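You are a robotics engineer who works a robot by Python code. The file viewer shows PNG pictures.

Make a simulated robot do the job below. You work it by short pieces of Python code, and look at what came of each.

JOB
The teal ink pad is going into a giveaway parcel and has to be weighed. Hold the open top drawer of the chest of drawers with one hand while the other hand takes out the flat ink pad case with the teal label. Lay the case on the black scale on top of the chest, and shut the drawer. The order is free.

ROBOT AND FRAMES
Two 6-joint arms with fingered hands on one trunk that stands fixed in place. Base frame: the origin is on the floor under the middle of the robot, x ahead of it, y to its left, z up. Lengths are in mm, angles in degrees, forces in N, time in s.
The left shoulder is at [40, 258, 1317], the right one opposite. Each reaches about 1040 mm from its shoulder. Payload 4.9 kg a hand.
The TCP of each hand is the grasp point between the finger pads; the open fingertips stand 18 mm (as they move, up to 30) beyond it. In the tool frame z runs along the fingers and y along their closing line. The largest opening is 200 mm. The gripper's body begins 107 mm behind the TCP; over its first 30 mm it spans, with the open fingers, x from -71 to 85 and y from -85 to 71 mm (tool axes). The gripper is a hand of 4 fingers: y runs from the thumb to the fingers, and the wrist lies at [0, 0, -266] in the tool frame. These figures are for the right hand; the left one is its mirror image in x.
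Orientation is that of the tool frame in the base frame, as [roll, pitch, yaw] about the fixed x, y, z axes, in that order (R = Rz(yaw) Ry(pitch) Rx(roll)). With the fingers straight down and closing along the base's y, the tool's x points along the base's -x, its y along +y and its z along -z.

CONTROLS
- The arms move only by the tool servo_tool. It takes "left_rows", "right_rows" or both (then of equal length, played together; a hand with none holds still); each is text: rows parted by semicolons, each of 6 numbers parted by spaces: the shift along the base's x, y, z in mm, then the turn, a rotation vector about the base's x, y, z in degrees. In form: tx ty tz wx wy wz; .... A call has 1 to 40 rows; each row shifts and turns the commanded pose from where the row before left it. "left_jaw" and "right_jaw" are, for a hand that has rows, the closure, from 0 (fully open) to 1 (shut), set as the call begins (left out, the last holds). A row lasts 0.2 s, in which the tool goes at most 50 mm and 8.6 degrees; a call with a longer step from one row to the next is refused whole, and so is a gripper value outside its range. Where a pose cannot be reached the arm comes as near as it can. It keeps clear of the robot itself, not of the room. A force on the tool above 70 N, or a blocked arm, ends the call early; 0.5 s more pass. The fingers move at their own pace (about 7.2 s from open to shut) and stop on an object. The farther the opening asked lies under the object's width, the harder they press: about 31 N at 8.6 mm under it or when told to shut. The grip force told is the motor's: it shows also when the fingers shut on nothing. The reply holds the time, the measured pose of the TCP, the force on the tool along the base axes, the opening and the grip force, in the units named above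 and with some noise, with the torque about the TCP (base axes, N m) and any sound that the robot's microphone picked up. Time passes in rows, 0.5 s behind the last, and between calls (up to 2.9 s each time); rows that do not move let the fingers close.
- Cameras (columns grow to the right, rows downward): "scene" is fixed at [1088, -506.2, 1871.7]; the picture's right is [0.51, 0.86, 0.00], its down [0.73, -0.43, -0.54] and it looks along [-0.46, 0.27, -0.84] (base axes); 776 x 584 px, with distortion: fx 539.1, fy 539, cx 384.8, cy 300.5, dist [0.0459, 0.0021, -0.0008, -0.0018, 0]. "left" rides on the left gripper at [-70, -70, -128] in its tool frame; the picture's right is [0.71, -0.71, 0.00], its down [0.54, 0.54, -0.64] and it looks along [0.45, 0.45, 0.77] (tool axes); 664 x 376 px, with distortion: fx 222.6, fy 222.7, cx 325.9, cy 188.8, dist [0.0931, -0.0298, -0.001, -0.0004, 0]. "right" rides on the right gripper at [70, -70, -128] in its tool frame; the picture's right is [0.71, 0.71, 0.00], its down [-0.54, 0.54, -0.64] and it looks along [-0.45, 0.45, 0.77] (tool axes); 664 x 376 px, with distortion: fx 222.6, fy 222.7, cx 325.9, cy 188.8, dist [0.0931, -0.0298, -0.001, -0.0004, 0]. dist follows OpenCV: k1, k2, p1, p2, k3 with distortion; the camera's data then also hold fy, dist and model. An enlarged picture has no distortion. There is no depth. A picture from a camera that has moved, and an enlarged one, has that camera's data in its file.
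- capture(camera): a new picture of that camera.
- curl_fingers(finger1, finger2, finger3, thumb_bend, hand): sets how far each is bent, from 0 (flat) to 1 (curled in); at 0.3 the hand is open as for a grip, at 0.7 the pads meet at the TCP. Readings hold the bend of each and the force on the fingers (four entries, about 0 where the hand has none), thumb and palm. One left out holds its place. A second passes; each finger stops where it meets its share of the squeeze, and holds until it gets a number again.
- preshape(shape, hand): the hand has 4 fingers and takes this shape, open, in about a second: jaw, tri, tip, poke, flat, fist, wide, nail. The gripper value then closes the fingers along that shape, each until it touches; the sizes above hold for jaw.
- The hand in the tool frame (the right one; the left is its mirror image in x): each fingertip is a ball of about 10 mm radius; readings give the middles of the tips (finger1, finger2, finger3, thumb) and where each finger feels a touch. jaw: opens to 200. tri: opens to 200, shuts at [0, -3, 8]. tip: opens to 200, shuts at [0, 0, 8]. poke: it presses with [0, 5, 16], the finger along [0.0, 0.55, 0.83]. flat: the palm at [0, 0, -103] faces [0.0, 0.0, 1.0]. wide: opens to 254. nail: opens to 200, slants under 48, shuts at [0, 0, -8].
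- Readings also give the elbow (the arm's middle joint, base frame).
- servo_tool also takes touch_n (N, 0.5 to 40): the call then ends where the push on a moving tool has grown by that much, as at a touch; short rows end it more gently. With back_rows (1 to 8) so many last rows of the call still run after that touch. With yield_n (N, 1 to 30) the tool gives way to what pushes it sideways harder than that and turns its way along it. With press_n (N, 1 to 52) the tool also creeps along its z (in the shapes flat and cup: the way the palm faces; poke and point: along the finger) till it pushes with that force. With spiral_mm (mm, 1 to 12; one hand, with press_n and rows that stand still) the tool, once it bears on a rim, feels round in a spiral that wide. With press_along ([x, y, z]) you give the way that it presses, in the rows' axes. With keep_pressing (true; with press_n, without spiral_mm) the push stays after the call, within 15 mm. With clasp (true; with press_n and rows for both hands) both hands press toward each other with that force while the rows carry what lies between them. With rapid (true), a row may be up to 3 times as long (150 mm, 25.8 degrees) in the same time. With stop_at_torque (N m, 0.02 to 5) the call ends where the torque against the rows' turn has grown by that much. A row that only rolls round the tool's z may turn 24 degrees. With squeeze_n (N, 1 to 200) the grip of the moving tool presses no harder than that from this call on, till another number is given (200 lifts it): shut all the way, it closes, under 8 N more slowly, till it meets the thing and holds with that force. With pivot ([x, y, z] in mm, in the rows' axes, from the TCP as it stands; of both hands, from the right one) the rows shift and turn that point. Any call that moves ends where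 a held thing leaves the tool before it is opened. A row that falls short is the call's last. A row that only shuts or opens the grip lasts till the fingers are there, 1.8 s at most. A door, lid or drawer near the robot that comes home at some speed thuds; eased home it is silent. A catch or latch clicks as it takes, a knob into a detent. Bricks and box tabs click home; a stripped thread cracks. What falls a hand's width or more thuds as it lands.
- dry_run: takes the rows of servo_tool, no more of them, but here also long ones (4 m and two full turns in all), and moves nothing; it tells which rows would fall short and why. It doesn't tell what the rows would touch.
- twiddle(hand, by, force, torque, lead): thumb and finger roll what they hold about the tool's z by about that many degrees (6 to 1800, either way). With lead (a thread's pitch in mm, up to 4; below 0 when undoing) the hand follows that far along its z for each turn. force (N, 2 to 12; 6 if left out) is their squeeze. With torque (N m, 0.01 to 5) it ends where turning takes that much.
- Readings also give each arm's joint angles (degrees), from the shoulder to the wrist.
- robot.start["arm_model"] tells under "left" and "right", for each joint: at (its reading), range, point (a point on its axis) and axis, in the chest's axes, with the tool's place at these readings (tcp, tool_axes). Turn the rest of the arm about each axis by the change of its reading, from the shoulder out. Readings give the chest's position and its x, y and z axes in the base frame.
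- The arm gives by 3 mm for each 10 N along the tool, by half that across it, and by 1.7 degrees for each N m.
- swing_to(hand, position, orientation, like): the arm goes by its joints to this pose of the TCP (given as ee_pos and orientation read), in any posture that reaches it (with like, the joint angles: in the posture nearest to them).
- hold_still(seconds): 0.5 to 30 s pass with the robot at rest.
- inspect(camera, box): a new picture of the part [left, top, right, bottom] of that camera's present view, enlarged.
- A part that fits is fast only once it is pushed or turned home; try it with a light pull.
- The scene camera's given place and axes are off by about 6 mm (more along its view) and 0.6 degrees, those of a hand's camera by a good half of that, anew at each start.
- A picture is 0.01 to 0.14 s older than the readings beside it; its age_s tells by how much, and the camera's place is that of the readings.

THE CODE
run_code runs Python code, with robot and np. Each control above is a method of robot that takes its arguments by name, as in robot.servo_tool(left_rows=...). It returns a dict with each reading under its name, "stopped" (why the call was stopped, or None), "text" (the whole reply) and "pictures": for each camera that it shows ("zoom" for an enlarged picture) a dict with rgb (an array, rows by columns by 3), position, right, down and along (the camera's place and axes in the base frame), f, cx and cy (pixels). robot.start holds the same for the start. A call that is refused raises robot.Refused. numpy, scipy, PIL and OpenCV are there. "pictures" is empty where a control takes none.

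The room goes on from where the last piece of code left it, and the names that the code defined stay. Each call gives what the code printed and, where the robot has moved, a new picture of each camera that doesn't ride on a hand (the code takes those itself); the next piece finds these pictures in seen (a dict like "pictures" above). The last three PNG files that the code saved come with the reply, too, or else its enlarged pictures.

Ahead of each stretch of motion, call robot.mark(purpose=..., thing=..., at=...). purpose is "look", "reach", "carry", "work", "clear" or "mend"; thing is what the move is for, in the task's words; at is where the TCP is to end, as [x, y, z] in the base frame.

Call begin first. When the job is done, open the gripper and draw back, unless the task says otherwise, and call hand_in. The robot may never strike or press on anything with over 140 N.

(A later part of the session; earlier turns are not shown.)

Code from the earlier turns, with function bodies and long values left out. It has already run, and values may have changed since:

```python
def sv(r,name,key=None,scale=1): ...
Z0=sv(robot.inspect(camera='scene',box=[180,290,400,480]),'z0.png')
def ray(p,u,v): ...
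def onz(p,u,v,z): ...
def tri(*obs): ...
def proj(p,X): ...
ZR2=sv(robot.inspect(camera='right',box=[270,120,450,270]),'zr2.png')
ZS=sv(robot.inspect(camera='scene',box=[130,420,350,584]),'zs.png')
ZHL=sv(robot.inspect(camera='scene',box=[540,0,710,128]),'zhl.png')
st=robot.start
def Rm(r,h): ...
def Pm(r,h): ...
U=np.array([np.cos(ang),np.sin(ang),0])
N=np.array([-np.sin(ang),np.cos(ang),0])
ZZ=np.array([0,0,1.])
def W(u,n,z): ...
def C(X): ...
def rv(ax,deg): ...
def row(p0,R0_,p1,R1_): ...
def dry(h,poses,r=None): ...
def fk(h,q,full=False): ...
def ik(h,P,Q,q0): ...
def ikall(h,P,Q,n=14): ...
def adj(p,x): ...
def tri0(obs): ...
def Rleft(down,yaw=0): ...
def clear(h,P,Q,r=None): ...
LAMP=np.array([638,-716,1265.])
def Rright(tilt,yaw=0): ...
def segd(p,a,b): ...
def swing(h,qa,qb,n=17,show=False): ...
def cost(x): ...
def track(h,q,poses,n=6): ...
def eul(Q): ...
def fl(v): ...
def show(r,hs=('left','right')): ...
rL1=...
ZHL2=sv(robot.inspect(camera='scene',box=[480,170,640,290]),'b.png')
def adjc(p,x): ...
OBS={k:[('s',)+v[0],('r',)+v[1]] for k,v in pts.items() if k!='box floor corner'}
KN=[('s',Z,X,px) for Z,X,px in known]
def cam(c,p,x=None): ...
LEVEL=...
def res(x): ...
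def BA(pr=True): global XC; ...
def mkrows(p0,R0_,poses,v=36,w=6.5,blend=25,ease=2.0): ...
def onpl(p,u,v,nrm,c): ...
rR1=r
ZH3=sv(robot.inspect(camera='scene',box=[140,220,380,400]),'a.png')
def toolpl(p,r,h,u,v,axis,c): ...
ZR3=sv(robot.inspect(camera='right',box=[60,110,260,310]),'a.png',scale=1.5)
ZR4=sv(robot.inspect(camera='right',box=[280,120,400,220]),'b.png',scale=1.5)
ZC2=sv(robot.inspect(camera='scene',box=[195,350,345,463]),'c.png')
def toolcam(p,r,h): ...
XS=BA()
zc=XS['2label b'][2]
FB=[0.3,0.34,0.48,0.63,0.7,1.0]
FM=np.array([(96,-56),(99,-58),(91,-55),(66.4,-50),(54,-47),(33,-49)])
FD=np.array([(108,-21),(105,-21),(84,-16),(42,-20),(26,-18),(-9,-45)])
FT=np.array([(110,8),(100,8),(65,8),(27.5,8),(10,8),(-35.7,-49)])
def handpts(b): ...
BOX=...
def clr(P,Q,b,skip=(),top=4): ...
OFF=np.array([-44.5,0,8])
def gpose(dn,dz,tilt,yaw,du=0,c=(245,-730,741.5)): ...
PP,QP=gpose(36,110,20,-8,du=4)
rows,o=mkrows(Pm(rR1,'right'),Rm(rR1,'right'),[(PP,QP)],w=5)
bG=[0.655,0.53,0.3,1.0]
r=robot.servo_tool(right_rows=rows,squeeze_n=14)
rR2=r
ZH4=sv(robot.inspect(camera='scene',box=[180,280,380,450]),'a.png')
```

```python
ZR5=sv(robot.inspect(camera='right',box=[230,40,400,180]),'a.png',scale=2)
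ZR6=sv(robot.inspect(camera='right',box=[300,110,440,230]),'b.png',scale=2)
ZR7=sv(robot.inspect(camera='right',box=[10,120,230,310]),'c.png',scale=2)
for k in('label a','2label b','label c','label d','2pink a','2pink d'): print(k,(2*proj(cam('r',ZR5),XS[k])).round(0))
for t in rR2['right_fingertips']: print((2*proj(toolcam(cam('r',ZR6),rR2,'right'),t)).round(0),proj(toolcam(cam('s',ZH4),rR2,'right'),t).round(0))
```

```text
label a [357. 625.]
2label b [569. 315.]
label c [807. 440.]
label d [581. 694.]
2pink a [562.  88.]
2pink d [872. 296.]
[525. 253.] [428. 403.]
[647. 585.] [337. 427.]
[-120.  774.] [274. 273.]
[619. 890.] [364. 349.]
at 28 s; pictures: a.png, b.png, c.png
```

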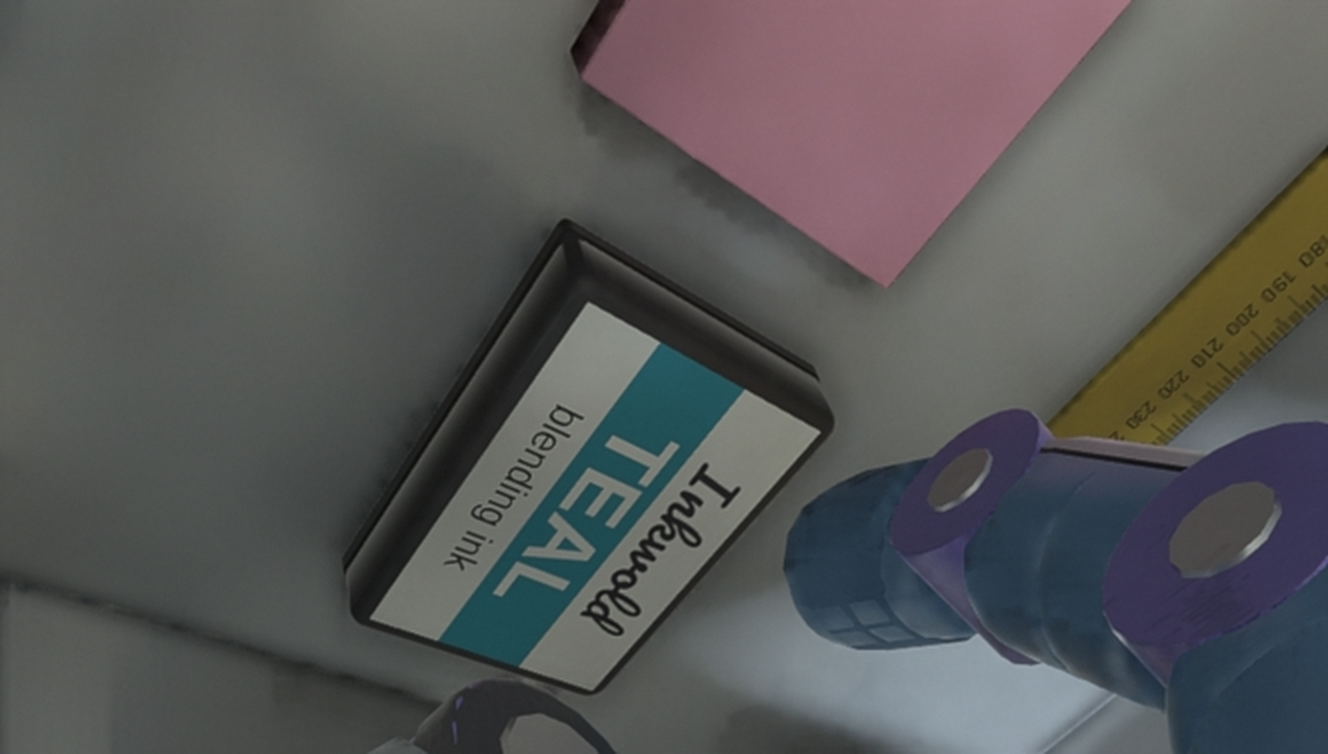

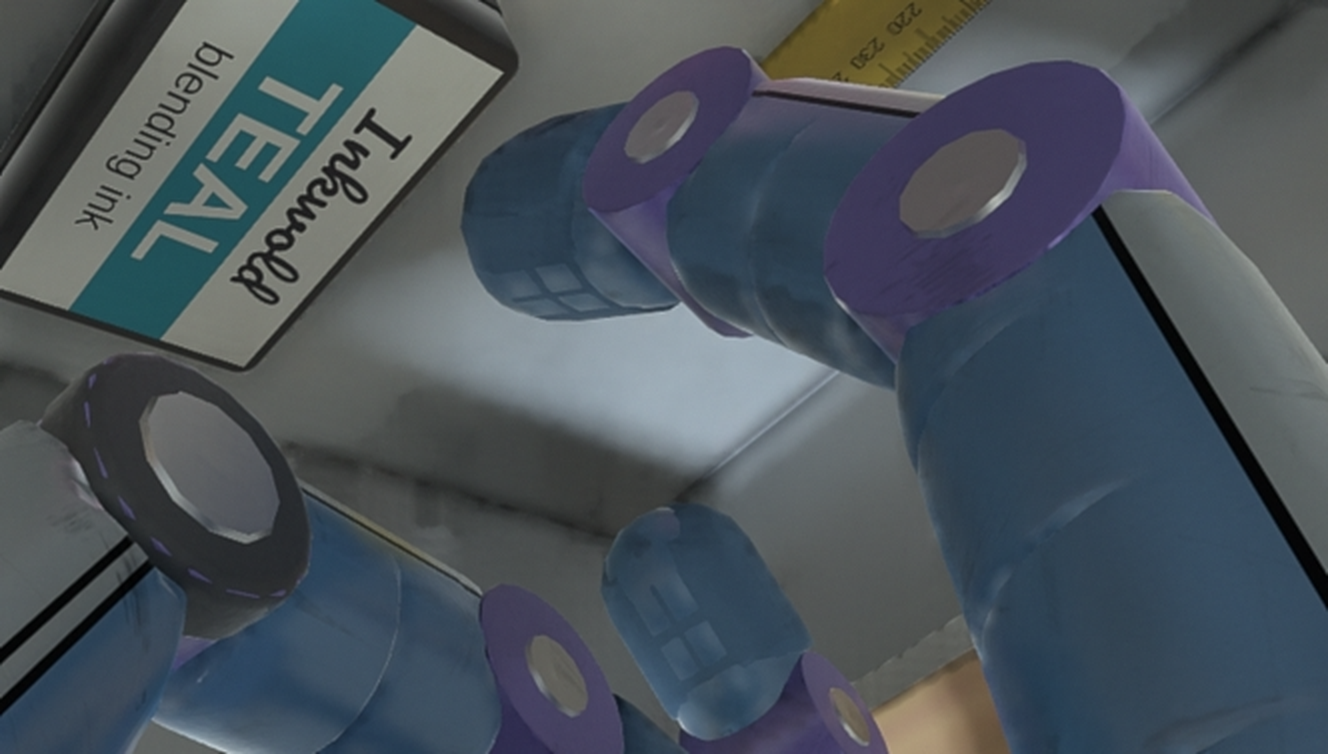

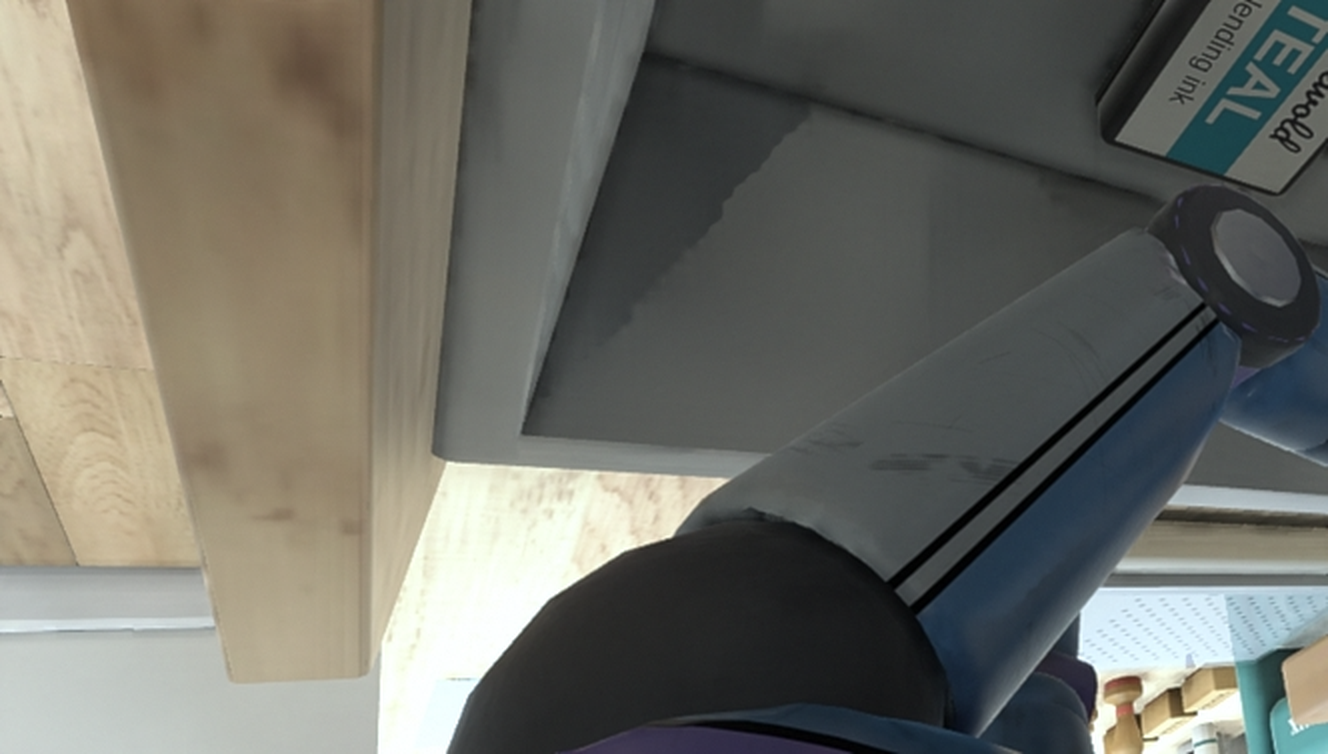

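```python
OBS['label a'].append(('r',ZR5,370/2,618/2));OBS['label b'].append(('r',ZR5,589/2,302/2));OBS['label c'].append(('r',ZR5,820/2,431/2));OBS['label d'].append(('r',ZR5,592/2,689/2))
OBS['2label b'].append(('r',ZR5,589/2,302/2));OBS['2teal b1'].append(('r',ZR5,660/2,342/2));OBS['2teal b2'].append(('r',ZR5,746/2,390/2))
OBS['2pink a'].append(('r',ZR5,581/2,76/2));OBS['2pink d'].append(('r',ZR5,888/2,287/2))
OBS['box inner corner'].append(('r',ZR7,523/2,434/2));OBS['front outer corner'].append(('r',ZR7,228/2,683/2));OBS['front inner corner'].append(('r',ZR7,365/2,677/2))
OBS['floor corner']=[('s',Z0,344,176),('r',ZR7,644/2,52/2)]
OBS['pink a bottom']=[('r',ZR3,414/1.5,207/1.5),('r',ZR5,571/2,51/2)]
for t,px in(((22.3,0.3,8.6),(547/2,236/2)),((0,52,8),(671/2,571/2))):
    KN.append(('r',ZR6,Pm(rR2,'right')+Rm(rR2,'right')@np.array(t),px))
XS=BA()
lab=np.array([C(XS['label '+k]) for k in'abcd']);print('label centre',lab.mean(0))
c5=cam('r',ZR5);zt=lab[:,2].mean()
for nm,px in(('base b',(566,217)),('base c',(817,372)),('base a',(343,560)),('lid b low',(570,235)),('lid b up',(578,280)),('lid c',(835,420)),('lid a',(352,616))):
    print(nm,[C(onz(c5,px[0]/2,px[1]/2,zt-d)) for d in(3,12,18,21)])
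```

```text
[-0.87  1.36  4.99  0.37 -0.87 -0.05 -4.87  4.41 -0.95 -0.24  0.65  0.18  0.23 -3.74  2.41 -0.35 -0.23 -0.18] 22.3
label a [ 513.4 -517.6  751.9] [ 200.5 -700.9  751.9] [0.4, 0.2, 0.3]
label b [ 590.3 -474.8  752.3] [ 288.5 -700.4  752.3] [0.4, 0.2, 0.2]
label c [ 619.6 -527.1  752. ] [ 289.  -760.4  752. ] [0.1, 0.1, 0.0]
label d [ 542.8 -570.1  751.6] [ 201.  -761.1  751.6] [0.2, 0.1, 0.2]
pink a [ 606.8 -445.4  739.6] [ 317.2 -682.6  739.6] [0.4, 0.4]
pink d [ 642.6 -510.4  738.4] [ 317.2 -756.8  738.4] [0.3, 0.3]
pink b [ 672.3 -409.2  738.6] [ 392.  -682.5  738.6] [0.2, 0.2]
pink c [ 707.7 -475.   736.8] [ 391.3 -757.2  736.8] [0.6, 0.6]
chest corner [ 475.3 -648.   892.5] [ 104.3 -796.8  892.5] [1.7, 1.7]
front outer corner [ 372.4 -433.9  872.1] [ 117.3 -559.6  872.1] [0.7, 0.6, 0.3]
front inner corner [ 381.4 -448.5  872.6] [ 118.2 -576.8  872.6] [0.8, 0.8, 0.3]
box inner corner [ 424.6 -438.8  842.4] [ 160.7 -589.1  842.4] [0.3, 0.2, 0.3]
handle a [ 618.3 -252.7  788.1] [ 420.1 -519.3  788.1] [0.3, 0.4, 0.3, 0.6]
handle b [ 764.5 -170.8  790. ] [ 587.7 -518.   790. ] [0.7, 0.8, 0.6, 0.6]
T [ 699.3 -576.6  920.1] [ 335.  -842.2  920.1] [0.1, 0.1]
disp a [ 716.2 -553.8  917.3] [ 360.8 -830.3  917.3] [0.0, 0.0]
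disp b [ 767.3 -525.1  918.6] [ 419.4 -829.8  918.6] [0.5, 0.3, 0.3]
disp d [ 727.5 -574.8  918.8] [ 360.6 -854.2  918.8] [0.6, 0.6]
black pen [ 806.2 -284.1  742.4] [ 569.6 -637.3  742.4] [0.4, 0.4]
red pen [1002.3 -174.9  741. ] [ 794.1 -636.1  741. ] [0.4, 0.4]
env [ 922.7 -424.7  911.7] [ 604.  -816.7  911.7] [0.1, 0.1]
post b foot [ 766.8 -214.   789. ] [ 568.9 -556.9  789. ] [0.8, 0.8]
h2 a [ 736.3 -450.6  417.7] [ 428.1 -749.6  417.7] [0.1, 0.1]
h2 b [ 877.2 -371.3  418.7] [ 589.8 -748.   418.7] [0.6, 0.6]
h3 a [ 734.8 -443.9  217. ] [ 430.1 -743.   217. ] [0.4, 0.4]
h3 b [ 877.5 -368.9  211. ] [ 591.2 -746.   211. ] [1.2, 1.2]
2label b [ 589.8 -474.6  752.2] [ 288.2 -700.   752.2] [0.3, 0.3, 0.6]
2teal b1 [ 598.2 -489.6  751.2] [ 288.3 -717.2  751.2] [0.2, 0.2, 0.3]
2teal b2 [ 609.  -508.2  752. ] [ 288.8 -738.7  752. ] [0.1, 0.3, 0.3]
2pink a [ 606.2 -445.5  739.2] [ 316.6 -682.4  739.2] [0.3, 0.3, 0.2]
2pink b [ 672.2 -408.7  738.7] [ 392.2 -682.   738.7] [0.2, 0.2]
2pink c [ 708.8 -474.5  739.6] [ 392.5 -757.3  739.6] [0.4, 0.4]
2pink d [ 643.5 -511.1  740.1] [ 317.7 -757.9  740.1] [0.2, 0.3, 0.3]
disp c [ 780.  -545.9  918.8] [ 420.5 -854.1  918.8] [1.1, 0.6, 0.7]
floor corner [ 424.8 -439.7  729.4] [ 160.4 -590.   729.4] [0.0, 0.0]
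pink a bottom [ 606.4 -445.7  729.8] [ 316.7 -682.7  729.8] [0.0, 0.0]
label centre [ 244.75 -730.7   751.95]
base b [array([ 298.6, -689.4,  748.9]), array([ 295.4, -693.5,  739.9]), array([ 293.3, -696.2,  733.9]), array([ 292.2, -697.5,  730.9])]
base c [array([ 298.4, -752. ,  748.9]), array([ 295.1, -758.7,  739.9]), array([ 293. , -763.2,  733.9]), array([ 291.9, -765.5,  730.9])]
base a [array([ 211.3, -689.9,  748.9]), array([ 204.3, -694. ,  739.9]), array([ 199.7, -696.8,  733.9]), array([ 197.3, -698.1,  730.9])]
lid b low [array([ 296.3, -691.8,  748.9]), array([ 293. , -696. ,  739.9]), array([ 290.7, -698.8,  733.9]), array([ 289.6, -700.1,  730.9])]
lid b up [array([ 289.9, -697.8,  748.9]), array([ 286.3, -702.2,  739.9]), array([ 283.9, -705.2,  733.9]), array([ 282.7, -706.6,  730.9])]
lid c [array([ 291.5, -763.9,  748.9]), array([ 288. , -771.1,  739.9]), array([ 285.7, -776. ,  733.9]), array([ 284.5, -778.4,  730.9])]
lid a [array([ 197.3, -698.8,  748.9]), array([ 189.7, -703.2,  739.9]), array([ 184.7, -706.2,  733.9]), array([ 182.1, -707.7,  730.9])]
at 28 s; pictures: none, as the robot has not moved
```

```python
BOX.update({'top':(104,905,-1250,-797,872,892),'panel':(117,892,-576.5,-558.5,680,872.5),'fwall':(148,860,-589,-576,720,842.4),'swall':(148,160.6,-950,-576,720,842.4),'pink':(317,393,-757.5,-682,728,739.5),'case':(196.5,293,-765,-696,728,752),'scale':(305,472,-1037,-812,890,919)})
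bG=[0.675,0.53,0.3,1.0];OFF=np.array([-43.2,0,8.3]);cG=(244.75,-730.7,743)
WP=[gpose(*a,c=cG) for a in((31,60,20,-8),(26,45,20,-8),(18,32,20,-8),(9,21,20,-7),(3,11,20,-6),(0,0,20,-6))]
rows,o=mkrows(Pm(rR2,'right'),Rm(rR2,'right'),WP,v=5,blend=4,ease=1)
for P,Q in o[::2]+o[-1:]: print(C(P),clr(P,Q,bG,top=5))
t=robot.dry_run(right_rows=rows)['text'];print(len(o),t)
if 'every row' in t:
    robot.mark(purpose='reach',thing='ink pad case with the teal label',at=fl(WP[-1][0]))
    r=robot.curl_fingers(finger1=bG[0],hand='right');show(r,['right'])
    if abs(r['right_fingertips'][0][0]-17)<2:
        r=robot.servo_tool(right_rows=rows,touch_n=4);show(r);rR3=r
        print('goal',C(WP[-1][0]))
        R3=sv(robot.capture(camera='right'),'r3.png',scale=2)
        ZH5=sv(robot.inspect(camera='scene',box=[180,300,380,460]),'a.png')
```

```text
[ 293.3 -696.1  857.4] [(14.5, 'swall', 3), (28.7, 'top', 2), (46.8, 'scale', 2), (58.1, 'panel', 4), (63.6, 'fwall', 4)]
[ 292.5 -697.2  850. ] [(12.5, 'swall', 3), (27.3, 'top', 2), (45.4, 'scale', 2), (54.3, 'panel', 4), (59.9, 'fwall', 4)]
[ 291.3 -698.6  840.2] [(11.4, 'swall', 3), (26.0, 'top', 2), (43.9, 'scale', 2), (49.2, 'panel', 4), (56.0, 'fwall', 4)]
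[ 290.2 -700.   830.4] [(10.3, 'swall', 3), (24.6, 'top', 2), (42.5, 'panel', 5), (43.1, 'scale', 2), (53.2, 'fwall', 4)]
[ 289.1 -701.5  820.6] [(9.1, 'swall', 3), (22.6, 'top', 2), (35.0, 'panel', 5), (42.4, 'scale', 2), (48.0, 'fwall', 4)]
[ 288.1 -703.2  810.8] [(8.2, 'swall', 3), (20.3, 'top', 2), (26.6, 'panel', 6), (41.3, 'scale', 2), (42.4, 'case', 1)]
[ 287.9 -706.1  801.3] [(8.0, 'swall', 3), (17.4, 'top', 2), (19.4, 'panel', 6), (33.1, 'case', 1), (39.4, 'fwall', 4)]
[ 287.9 -710.2  792.2] [(8.0, 'swall', 3), (13.4, 'top', 2), (14.8, 'panel', 6), (24.4, 'case', 1), (34.1, 'fwall', 5)]
[ 287.9 -715.4  783.7] [(8.0, 'swall', 3), (10.1, 'top', 2), (13.8, 'panel', 6), (16.5, 'case', 1), (29.1, 'pink', 1)]
[ 288.  -721.2  775.6] [(7.9, 'swall', 3), (9.3, 'case', 1), (10.0, 'top', 2), (15.4, 'panel', 6), (21.5, 'pink', 1)]
[ 288.  -726.5  767.2] [(3.3, 'case', 1), (7.8, 'swall', 3), (14.1, 'pink', 1), (14.2, 'top', 2), (18.4, 'panel', 6)]
[ 288.  -730.4  758. ] [(0.9, 'case', 1), (7.1, 'pink', 1), (7.7, 'swall', 3), (15.6, 'fwall', 6), (20.1, 'top', 2)]
[ 288.  -732.4  750.8] [(0.9, 'case', 1), (3.2, 'pink', 1), (7.7, 'swall', 3), (13.8, 'fwall', 6), (23.1, 'top', 2)]
[ 288.  -732.4  750.8] [(0.9, 'case', 1), (3.2, 'pink', 1), (7.7, 'swall', 3), (13.8, 'fwall', 6), (23.1, 'top', 2)]
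25 every row is in reach
right fingertips at the last pose, as now bent (base frame): [[628.0, -498.0, 743.0], [625.0, -552.0, 762.0], [505.0, -549.0, 744.0], [612.0, -519.0, 808.0]]
t 29.0 stopped None
right [592.3, -468.7, 857.3] [ 293.2 -696.1  857.3] [160.2, -0.1, 21.0] F [0.8, -0.6, 0.4] w 53.0 g 0.0
   q [17.7, 19.5, 0.0, 93.9, 48.0, -130.3, 111.8] bend [0.67, 0.53, 0.3, 0.99] ff [0.1, 0.1, 0.0, 0.0, 0.0, 0.0] tips [[18.0, 0.1, 8.3], [0.4, 51.7, 7.7], [-109.9, -0.5, 8.2], [-0.2, 34.9, -48.3]]
t 34.4 stopped None
left [713.0, -190.8, 787.0] [ 532.9 -510.7  787. ] [-105.8, -0.3, -160.3] F [1.9, -2.6, -0.3] w 7.3 g 17.6
   q [44.2, -15.7, 0.0, 14.8, -115.1, 58.6, -130.7] bend [0.26, 0.7, 0.26, 0.68] ff [0.0, 15.8, 0.0, 0.1, 16.0, 0.0] tips [[-115.3, 0.1, 6.7], [-0.6, 10.0, 8.2], [116.4, 0.5, 7.6], [-0.8, -13.7, 8.3]]
right [605.7, -504.9, 750.6] [ 287.5 -734.2  750.6] [159.9, 0.3, 22.7] F [0.1, 0.9, 0.4] w 53.0 g 0.3
   q [16.9, 19.4, 0.0, 78.5, 33.7, -105.3, 96.3] bend [0.67, 0.53, 0.3, 1.0] ff [0.1, 0.1, 0.0, 0.0, 0.0, 0.0] tips [[16.9, 0.0, 8.0], [0.4, 51.7, 7.7], [-109.9, -0.5, 8.2], [-0.2, 34.9, -48.3]]
goal [ 288.  -732.4  750.8]
at 34 s; pictures: scene, r3.png, a.png
```

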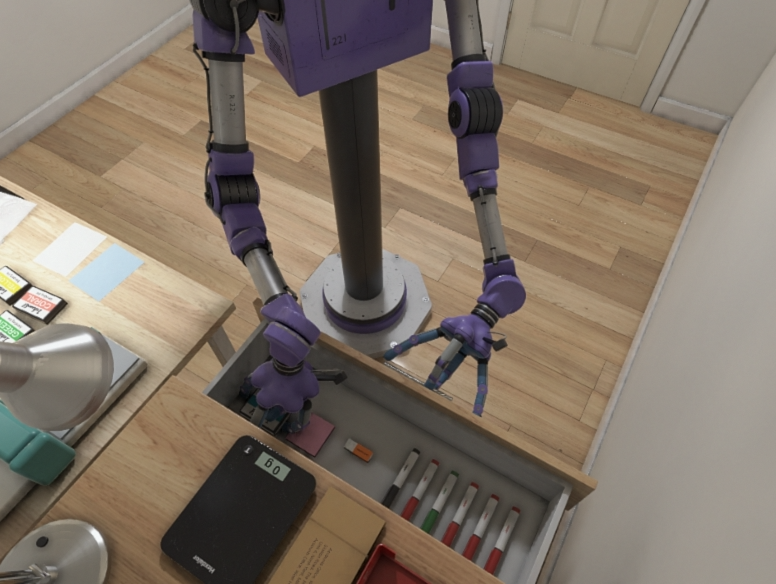

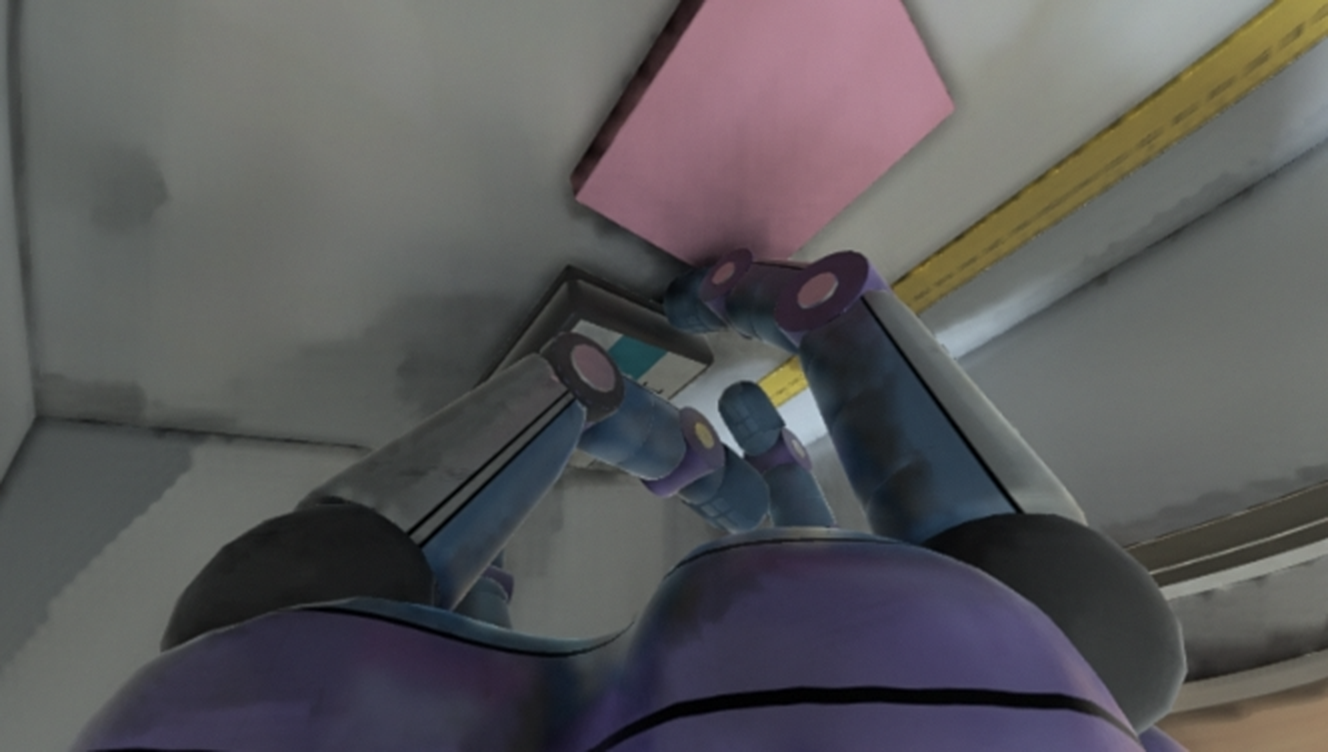

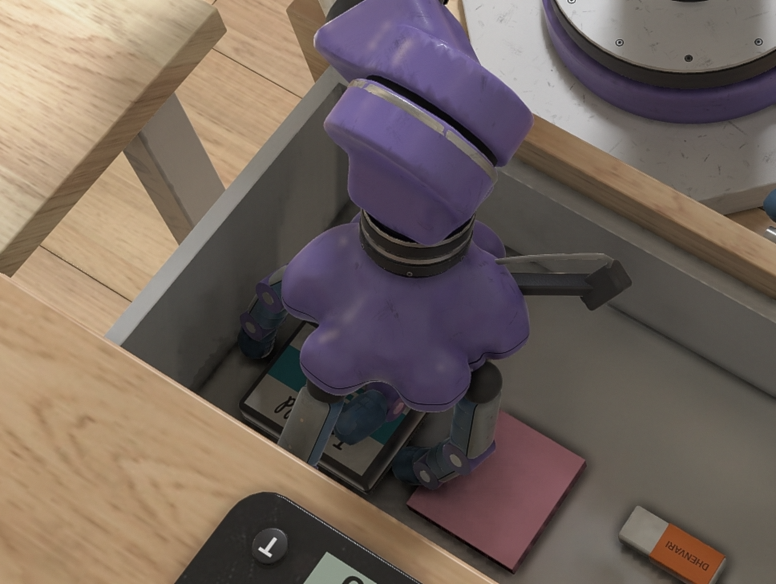

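```python
ZR8=sv(robot.inspect(camera='right',box=[250,85,390,205]),'a.png',scale=2)
for k in('label b','label c','2teal b1','2teal b2','2pink a','pink a bottom'): print(k,(2*proj(cam('r',ZR8),XS[k])).round(0))
for t in rR3['right_fingertips']: print(C(Pm(rR3,'right')+Rm(rR3,'right')@np.array(t)))
```

```text
label b [501. 474.]
label c [893. 614.]
2teal b1 [627. 515.]
2teal b2 [772. 570.]
2pink a [486.  90.]
pink a bottom [472.  30.]
[ 304.  -738.8  743. ]
[ 282.6 -785.2  761.1]
[ 178.  -724.9  743.3]
[ 285.9 -750.3  808. ]
at 34 s; pictures: a.png
```

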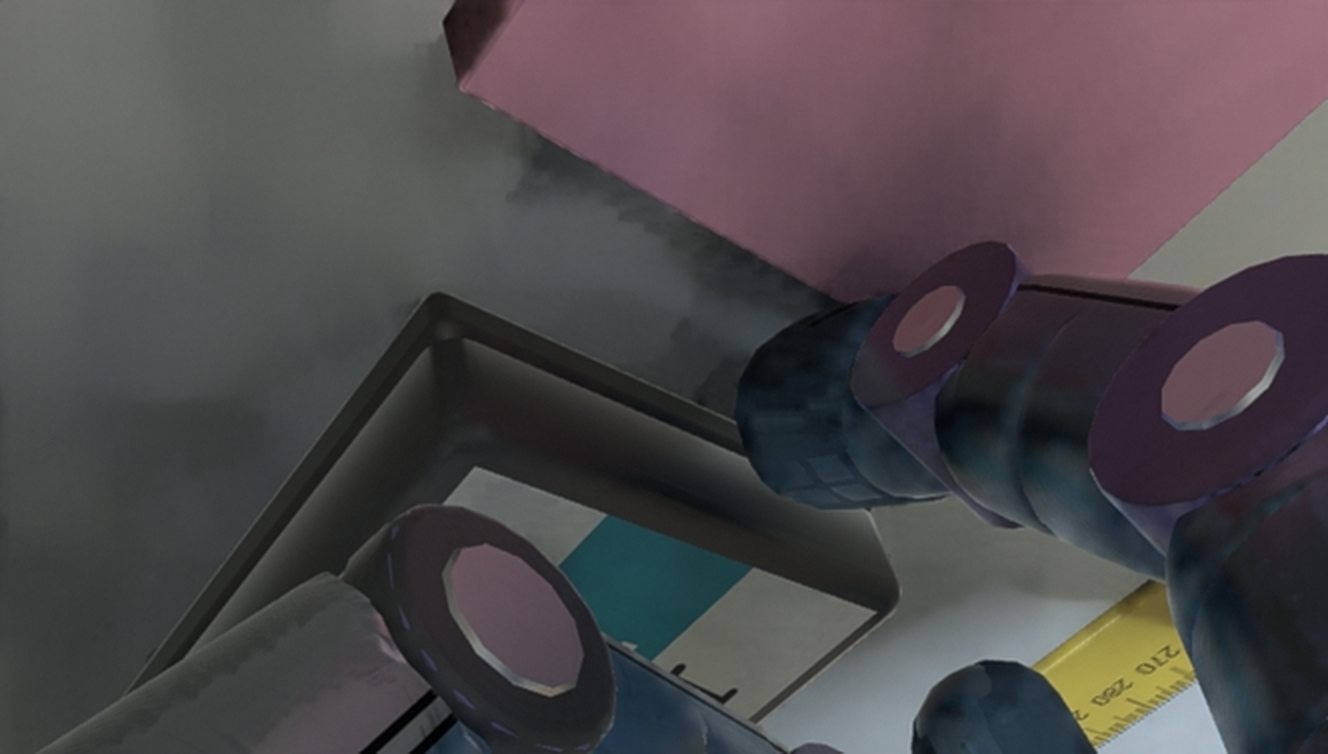

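```python
for k,px in(('label b',(476,466)),('2label b',(476,466)),('label c',(877,613)),('2teal b1',(607,515)),('2teal b2',(753,568)),('2pink a',(460,91)),('pink a bottom',(443,22))): OBS[k].append(('r',ZR8,px[0]/2,px[1]/2))
KN.append(('r',ZR8,Pm(rR3,'right')+Rm(rR3,'right')@np.array([16.9,0,8]),(822/2,420/2)))
XS=BA(False)
for k in('label a','label b','label c','label d','2pink a','pink a bottom','floor corner','disp b','disp c','T','chest corner'): print(k,C(XS[k]))
for k,a,b in(('b',(476,466),(589,302)),('c',(877,613),(820,431))):
    X,e=tri((cam('r',ZR8),a[0]/2,a[1]/2),(cam('r',ZR5),b[0]/2,b[1]/2));print(k,C(X),e,C(onz(cam('r',ZR8),a[0]/2,a[1]/2,XS['label '+k][2])))
print(2*proj(toolcam(cam('r',ZR8),rR3,'right'),[16.9,0,8]))
for nm,(u,v) in {'s1':(399,47),'s2':(667,207),'s3':(97,447),'r':(436,583),'b':(276,583)}.items(): print(nm,C(onz(cam('s',ZS),u,v,918)))
```

```text
[ 0.19  1.95  3.66  0.39 -0.95 -0.01 -2.42  5.6  -0.26 -0.07  0.28  0.   -0.17 -3.5   3.72 -0.31 -0.21 -0.15] 52.3
label a [ 199.8 -702.   751.9]
label b [ 287.7 -701.4  751.6]
label c [ 288.1 -761.4  751.6]
label d [ 200.2 -762.3  751.4]
2pink a [ 315.8 -683.1  739. ]
pink a bottom [ 315.9 -683.2  729.2]
floor corner [ 159.2 -590.3  729.1]
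disp b [ 419.3 -830.5  918.3]
disp c [ 420.5 -854.9  918.4]
T [ 334.7 -842.9  920.2]
chest corner [ 104.  -797.6  893.2]
b [ 288.2 -700.6  752.3] [0.8, 0.8] [ 287.4 -700.3  751.6]
c [ 288.2 -761.1  751.7] [0.6, 0.6] [ 287.7 -760.7  751.6]
[827.57349467 423.74242909]
s1 [ 307.5 -820.4  918. ]
s2 [ 470.6 -815.6  918. ]
s3 [  309.4 -1038.9   918. ]
r [  477.2 -1001.9   918. ]
b [  416.7 -1038.5   918. ]
at 34 s; pictures: none, as the robot has not moved
```

```python
robot.mark(purpose='reach',thing='ink pad case with the teal label',at=fl(Pm(rR3,'right')))
r=robot.curl_fingers(finger1=0.71,finger3=0.375,hand='right');show(r);print(r.get('right_touch'));rR4=r
ZR9=sv(robot.inspect(camera='right',box=[250,85,390,205]),'a.png',scale=2)
ZH6=sv(robot.inspect(camera='scene',box=[215,355,345,455]),'b.png')
```

```text
t 35.7 stopped None
left [713.0, -190.8, 787.0] [ 532.9 -510.7  787. ] [-105.8, -0.3, -160.3] F [1.9, -2.0, -0.6] w 7.3 g 18.0
   q [44.2, -15.7, 0.0, 14.8, -115.1, 58.6, -130.7] bend [0.26, 0.7, 0.26, 0.68] ff [0.0, 15.9, 0.0, 0.0, 16.0, 0.0] tips [[-115.3, 0.1, 6.7], [-0.6, 10.0, 8.2], [116.4, 0.5, 7.6], [-0.8, -13.7, 8.3]]
right [605.7, -505.0, 750.6] [ 287.5 -734.3  750.6] [159.9, 0.3, 22.7] F [0.0, -0.1, 0.8] w 51.4 g 1.5
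   q [16.9, 19.4, 0.0, 78.5, 33.7, -105.3, 96.3] bend [0.71, 0.53, 0.32, 0.99] ff [1.1, 0.0, 1.2, 0.0, 0.0, 0.0] tips [[8.5, -0.7, 6.3], [0.4, 51.7, 7.7], [-105.2, 0.5, 8.0], [-0.9, 35.3, -48.7]]
[[0.2, 0.3, 7.9], None, [-97.1, -0.9, 2.6], None]
at 36 s; pictures: scene, a.png, b.png
```

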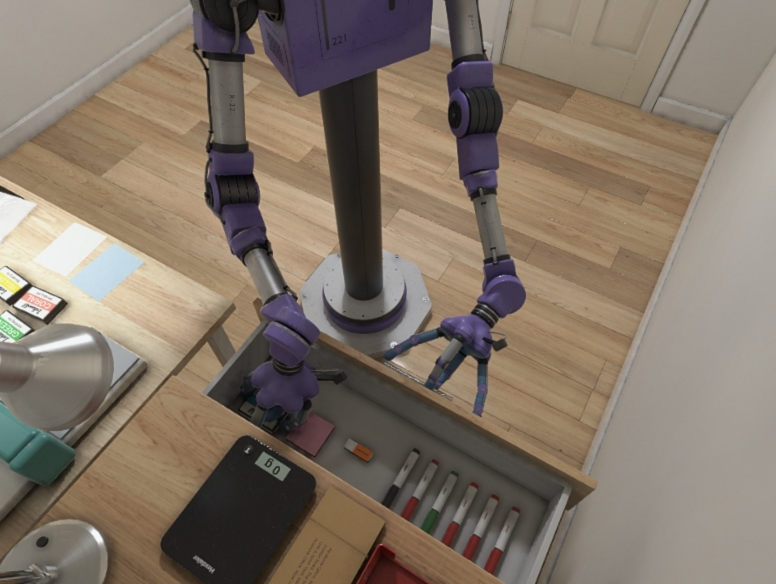

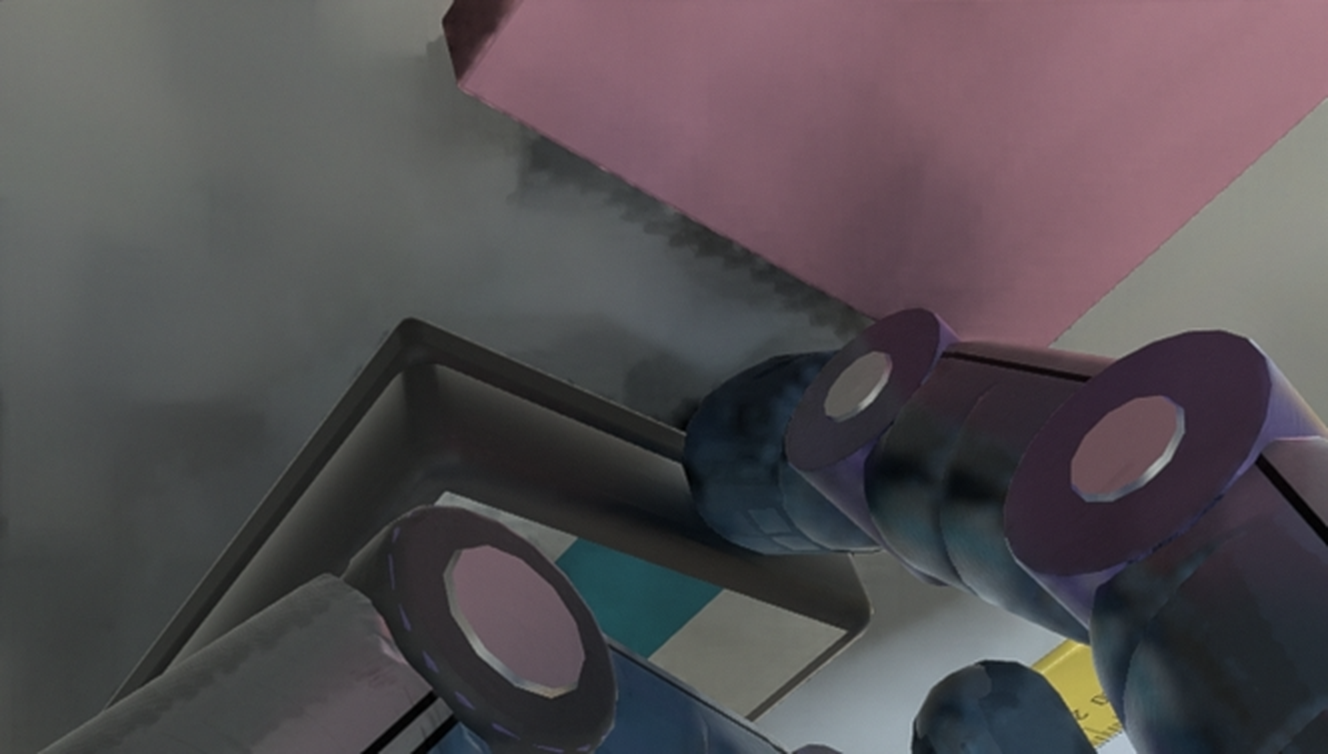

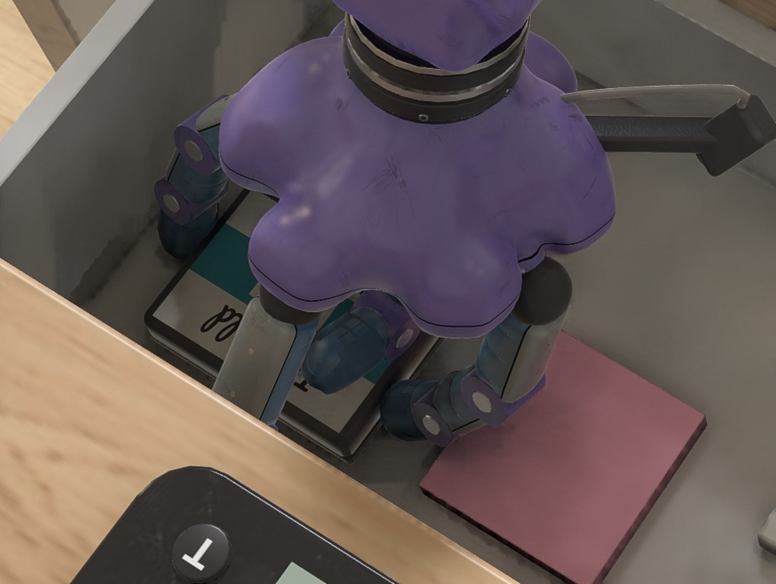

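```python
r=robot.hold_still(seconds=0.8);show(r);print(r.get('right_touch'));rR4=r
ZR9=sv(robot.inspect(camera='right',box=[250,85,390,205]),'a.png',scale=2)
```

```text
t 36.7 stopped None
left [713.0, -190.8, 787.0] [ 532.9 -510.7  787. ] [-105.8, -0.3, -160.3] F [2.7, -1.0, 0.2] w 7.3 g 18.1
   q [44.2, -15.7, 0.0, 14.8, -115.1, 58.6, -130.7] bend [0.26, 0.7, 0.26, 0.68] ff [0.1, 15.8, 0.1, 0.1, 16.2, 0.0] tips [[-115.3, 0.1, 6.7], [-0.6, 10.0, 8.2], [116.4, 0.5, 7.6], [-0.8, -13.7, 8.3]]
right [605.6, -505.1, 750.4] [ 287.4 -734.4  750.4] [159.9, 0.2, 22.6] F [-0.2, 0.3, -0.4] w 50.7 g 2.6
   q [16.8, 19.4, 0.0, 78.5, 33.7, -105.2, 96.2] bend [0.71, 0.53, 0.32, 0.99] ff [3.1, 0.0, 3.1, 0.0, 0.0, 0.0] tips [[6.6, 0.1, 7.0], [0.4, 51.7, 7.7], [-105.0, 0.2, 6.9], [-0.9, 35.3, -48.7]]
[[-0.9, 0.7, 7.2], None, [-97.1, -0.7, 2.3], None]
at 37 s; pictures: scene, a.png
```

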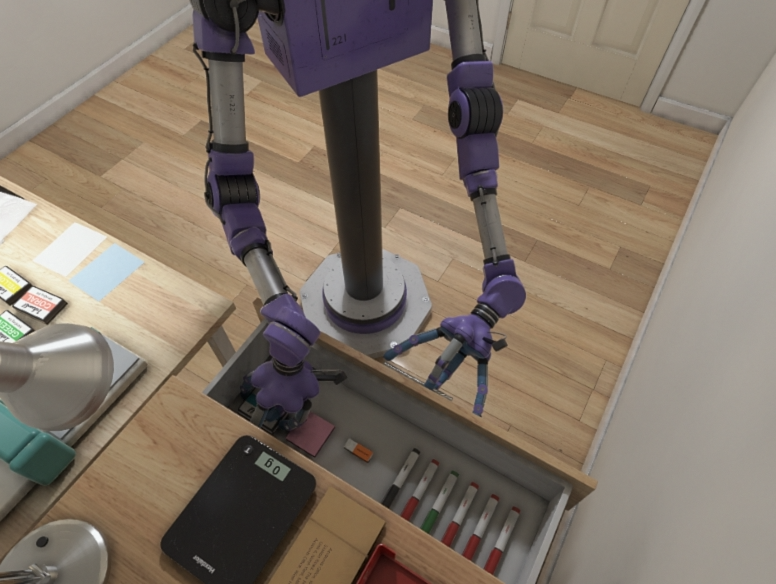

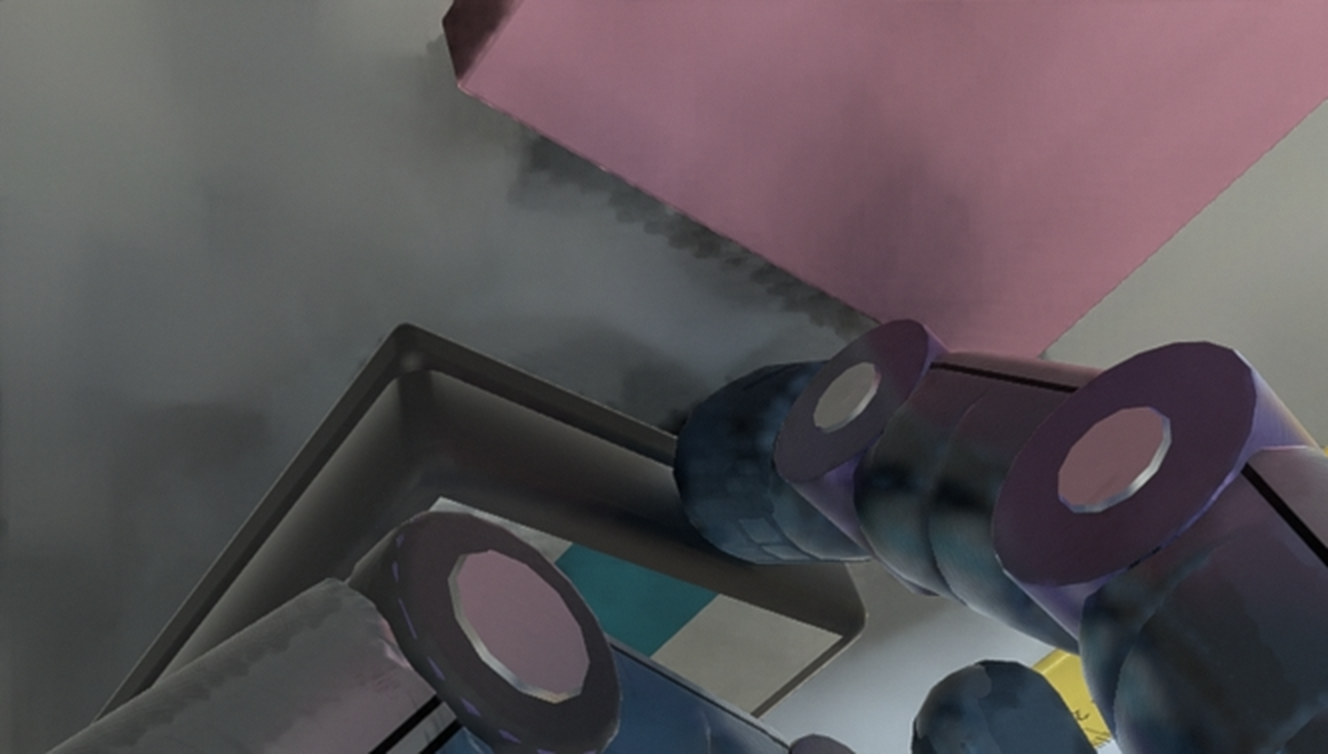

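```python
r=robot.servo_tool(right_rows='0 0 0 0 0 0',squeeze_n=30);show(r,['right']);print(r.get('right_touch'))
if min(r['right_finger forces'][0],r['right_finger forces'][2])<4.2:
    r=robot.curl_fingers(finger1=0.72,finger3=0.385,hand='right');show(r,['right']);print(r.get('right_touch'))
rR4=r
ZR9=sv(robot.inspect(camera='right',box=[250,85,390,205]),'a.png',scale=2)
```

```text
t 37.3 stopped None
right [605.8, -505.1, 750.7] [ 287.5 -734.5  750.7] [159.9, 0.2, 22.7] F [-0.2, 0.1, 0.0] w 51.2 g 2.2
   q [16.9, 19.4, 0.0, 78.5, 33.8, -105.3, 96.3] bend [0.7, 0.53, 0.32, 1.0] ff [2.2, 0.1, 2.0, 0.1, 0.0, 0.1] tips [[9.0, -0.1, 6.0], [0.4, 51.7, 7.7], [-104.4, -0.7, 7.7], [0.1, 34.8, -48.4]]
[[1.2, 0.5, 8.1], None, [-96.2, -1.5, 2.8], None]
t 38.5 stopped None
right [605.7, -505.1, 750.5] [ 287.4 -734.4  750.5] [159.9, 0.2, 22.7] F [-0.7, 0.5, 0.3] w 48.3 g 6.1
   q [16.9, 19.4, 0.0, 78.5, 33.7, -105.2, 96.2] bend [0.72, 0.53, 0.31, 0.99] ff [6.7, 0.1, 6.6, 0.1, 0.0, 0.1] tips [[5.1, 0.7, 3.7], [0.4, 51.7, 7.7], [-107.1, 0.2, 6.4], [0.1, 34.9, -49.0]]
[[-3.2, 0.7, 5.2], None, [-98.7, -1.3, 1.7], None]
at 38 s; pictures: scene, a.png
```

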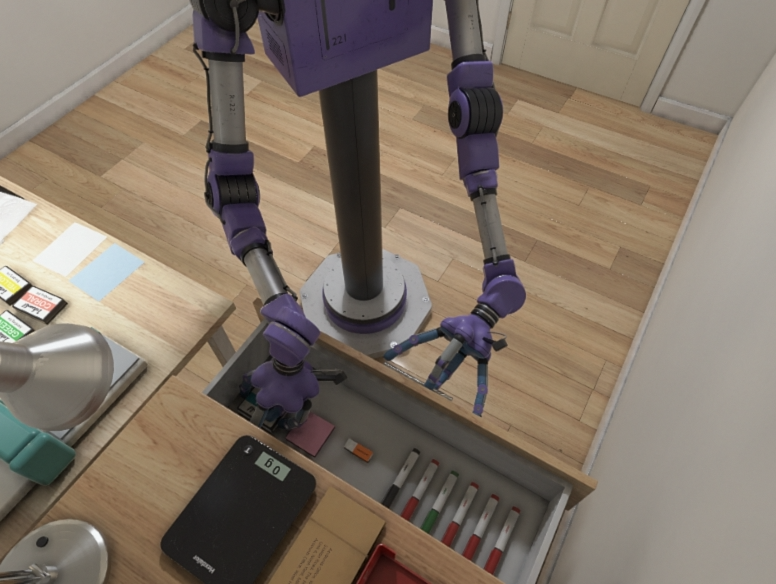

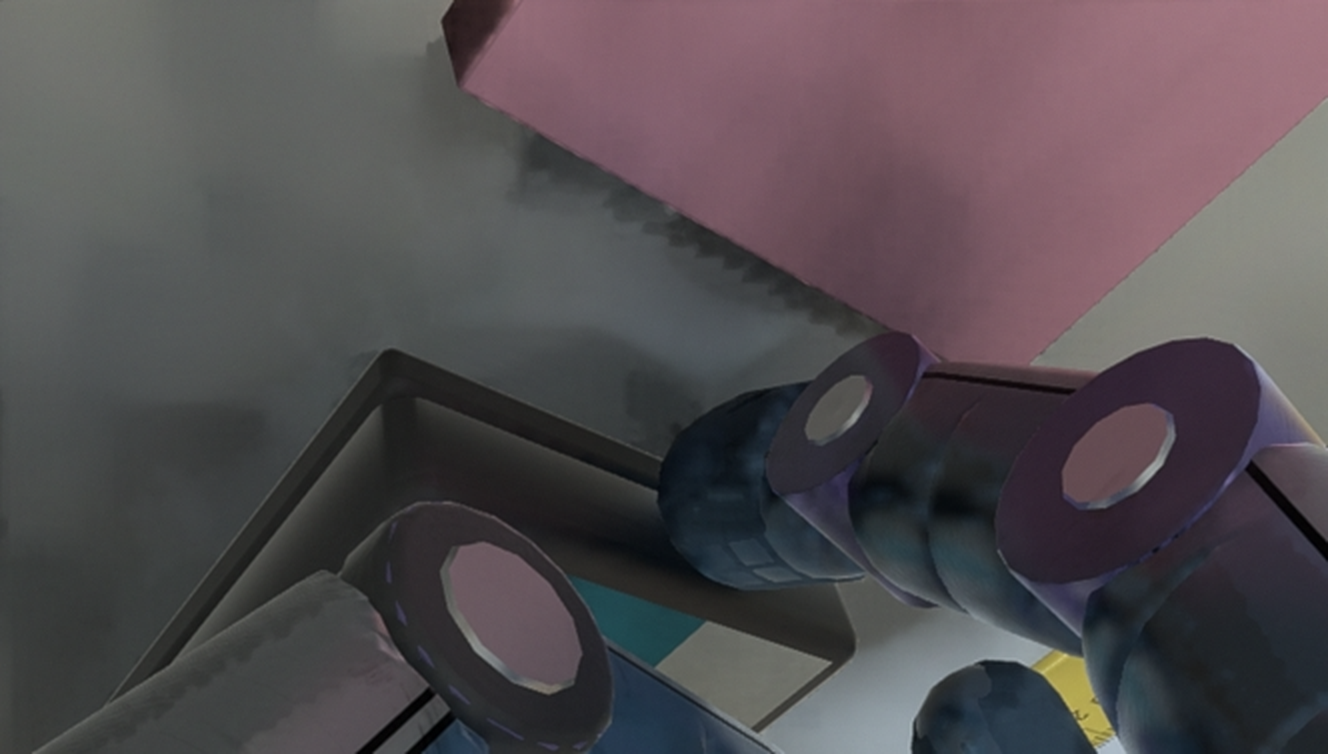

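```python
Pg,Qg=Pm(rR4,'right'),Rm(rR4,'right');cC=W(237,-731,741.5);OC=Qg.T@(cC-Pg);print(OC)
def cpose(u,n,z,yaw=0,tilt=0):
    Q=rv(ZZ,yaw)@Qg@rv([1,0,0],-tilt);return W(u,n,z)-Q@OC,Q
for yaw in(20,28,35,42,50):
  for tilt in(0,2):
    P,Q=cpose(390,-927,930,yaw,tilt);q,e=ik('right',P,Q,[59,24,0,34,32,-92,49]);x=fk('right',q,True)
    print(yaw,tilt,q.round(0),round(e,1),'wrist',x[2][5].round(0),'lamp',round(min(segd(LAMP,x[0],x[2][5]),segd(LAMP,x[2][3],x[2][5]))),clear('right',P,Q,rR4))
bH=[0.72,0.53,0.32,1.0]
LIFT=[cpose(237+du,-731+dn,741.5+dz,y) for du,dn,dz,y in((1,4,12,0),(3,11,22,-1),(6,20,33,-2),(9,28,47,-2),(13,33,62,-2),(25,38,110,-1))]
rows,o=mkrows(Pg,Qg,LIFT,v=11,blend=4,ease=2)
for P,Q in o: print(C(P),clr(P,Q,bH,skip=('case',),top=4))
```

```text
[-50.49132623  -1.31367716   9.29070284]
20 0 [ 74.  20.   0.  10.  18. -79.  52.] 4.7 wrist [ 757. -519. 1188.] lamp 236 False
20 2 [ 71.  20.   0.  15.  18. -81.  54.] 0.0 wrist [ 757. -514. 1185.] lamp 241 True
28 0 [ 67.  21.   0.  23.  26. -86.  46.] 0.0 wrist [ 749. -526. 1189.] lamp 229 True
28 2 [ 62.  21.   0.  31.  27. -88.  48.] 0.0 wrist [ 742. -520. 1185.] lamp 233 True
35 0 [ 62.  22.   0.  32.  32. -90.  41.] 0.0 wrist [ 737. -531. 1189.] lamp 221 True
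35 2 [ 59.  22.   0.  37.  33. -91.  42.] 0.0 wrist [ 729. -526. 1185.] lamp 224 True
42 0 [ 59.  23.   0.  37.  37. -93.  34.] 0.0 wrist [ 726. -538. 1189.] lamp 212 True
42 2 [ 56.  24.   0.  42.  38. -93.  35.] 0.0 wrist [ 718. -534. 1185.] lamp 214 True
50 0 [ 56.  25.   0.  41.  42. -95.  27.] 0.0 wrist [ 715. -548. 1189.] lamp 200 True
50 2 [ 53.  25.   0.  45.  43. -94.  28.] 0.0 wrist [ 706. -545. 1185.] lamp 201 True
[ 287.4 -734.4  750.5] [(8.8, 'swall', 3), (12.5, 'pink', 1), (15.4, 'fwall', 6), (22.0, 'top', 2)]
[ 287.7 -733.4  753.7] [(9.1, 'swall', 3), (14.0, 'pink', 1), (15.7, 'fwall', 6), (20.5, 'top', 2)]
[ 288.3 -731.1  760. ] [(9.6, 'swall', 3), (17.2, 'fwall', 6), (17.5, 'pink', 1), (18.1, 'top', 2)]
[ 289.7 -726.5  768.8] [(11.2, 'swall', 3), (12.7, 'top', 2), (18.6, 'panel', 6), (20.5, 'fwall', 6)]
[ 291.6 -721.   777. ] [(9.2, 'top', 2), (13.4, 'swall', 3), (15.5, 'panel', 6), (24.7, 'fwall', 6)]
[ 293.6 -715.4  785.1] [(9.7, 'top', 2), (14.2, 'panel', 6), (15.6, 'swall', 3), (30.1, 'fwall', 6)]
[ 295.5 -710.4  793.7] [(13.2, 'top', 2), (15.7, 'panel', 6), (17.5, 'swall', 3), (35.0, 'scale', 2)]
[ 297.7 -706.5  802.7] [(17.1, 'top', 2), (19.7, 'swall', 3), (20.4, 'panel', 6), (35.4, 'scale', 2)]
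[ 300.1 -703.6  812. ] [(20.0, 'top', 2), (22.2, 'swall', 3), (27.4, 'panel', 6), (36.7, 'scale', 2)]
[ 302.6 -702.1  821.6] [(22.4, 'top', 2), (24.6, 'swall', 3), (35.8, 'panel', 6), (37.6, 'scale', 2)]
[ 305.  -700.9  831.3] [(23.9, 'top', 2), (27.9, 'swall', 3), (38.3, 'scale', 2), (43.2, 'panel', 5)]
[ 307.5 -699.7  841.1] [(25.0, 'top', 2), (32.4, 'swall', 3), (39.1, 'scale', 2), (50.1, 'panel', 4)]
[ 309.9 -698.5  850.8] [(26.2, 'top', 2), (34.8, 'swall', 3), (41.0, 'scale', 2), (55.1, 'panel', 4)]
[ 311.6 -697.7  857.3] [(27.4, 'top', 2), (37.1, 'swall', 3), (42.0, 'scale', 2), (58.7, 'panel', 4)]
[ 312.4 -697.3  860.5] [(28.3, 'top', 2), (38.5, 'swall', 3), (42.4, 'scale', 2), (60.2, 'panel', 4)]
at 38 s; pictures: scene
```

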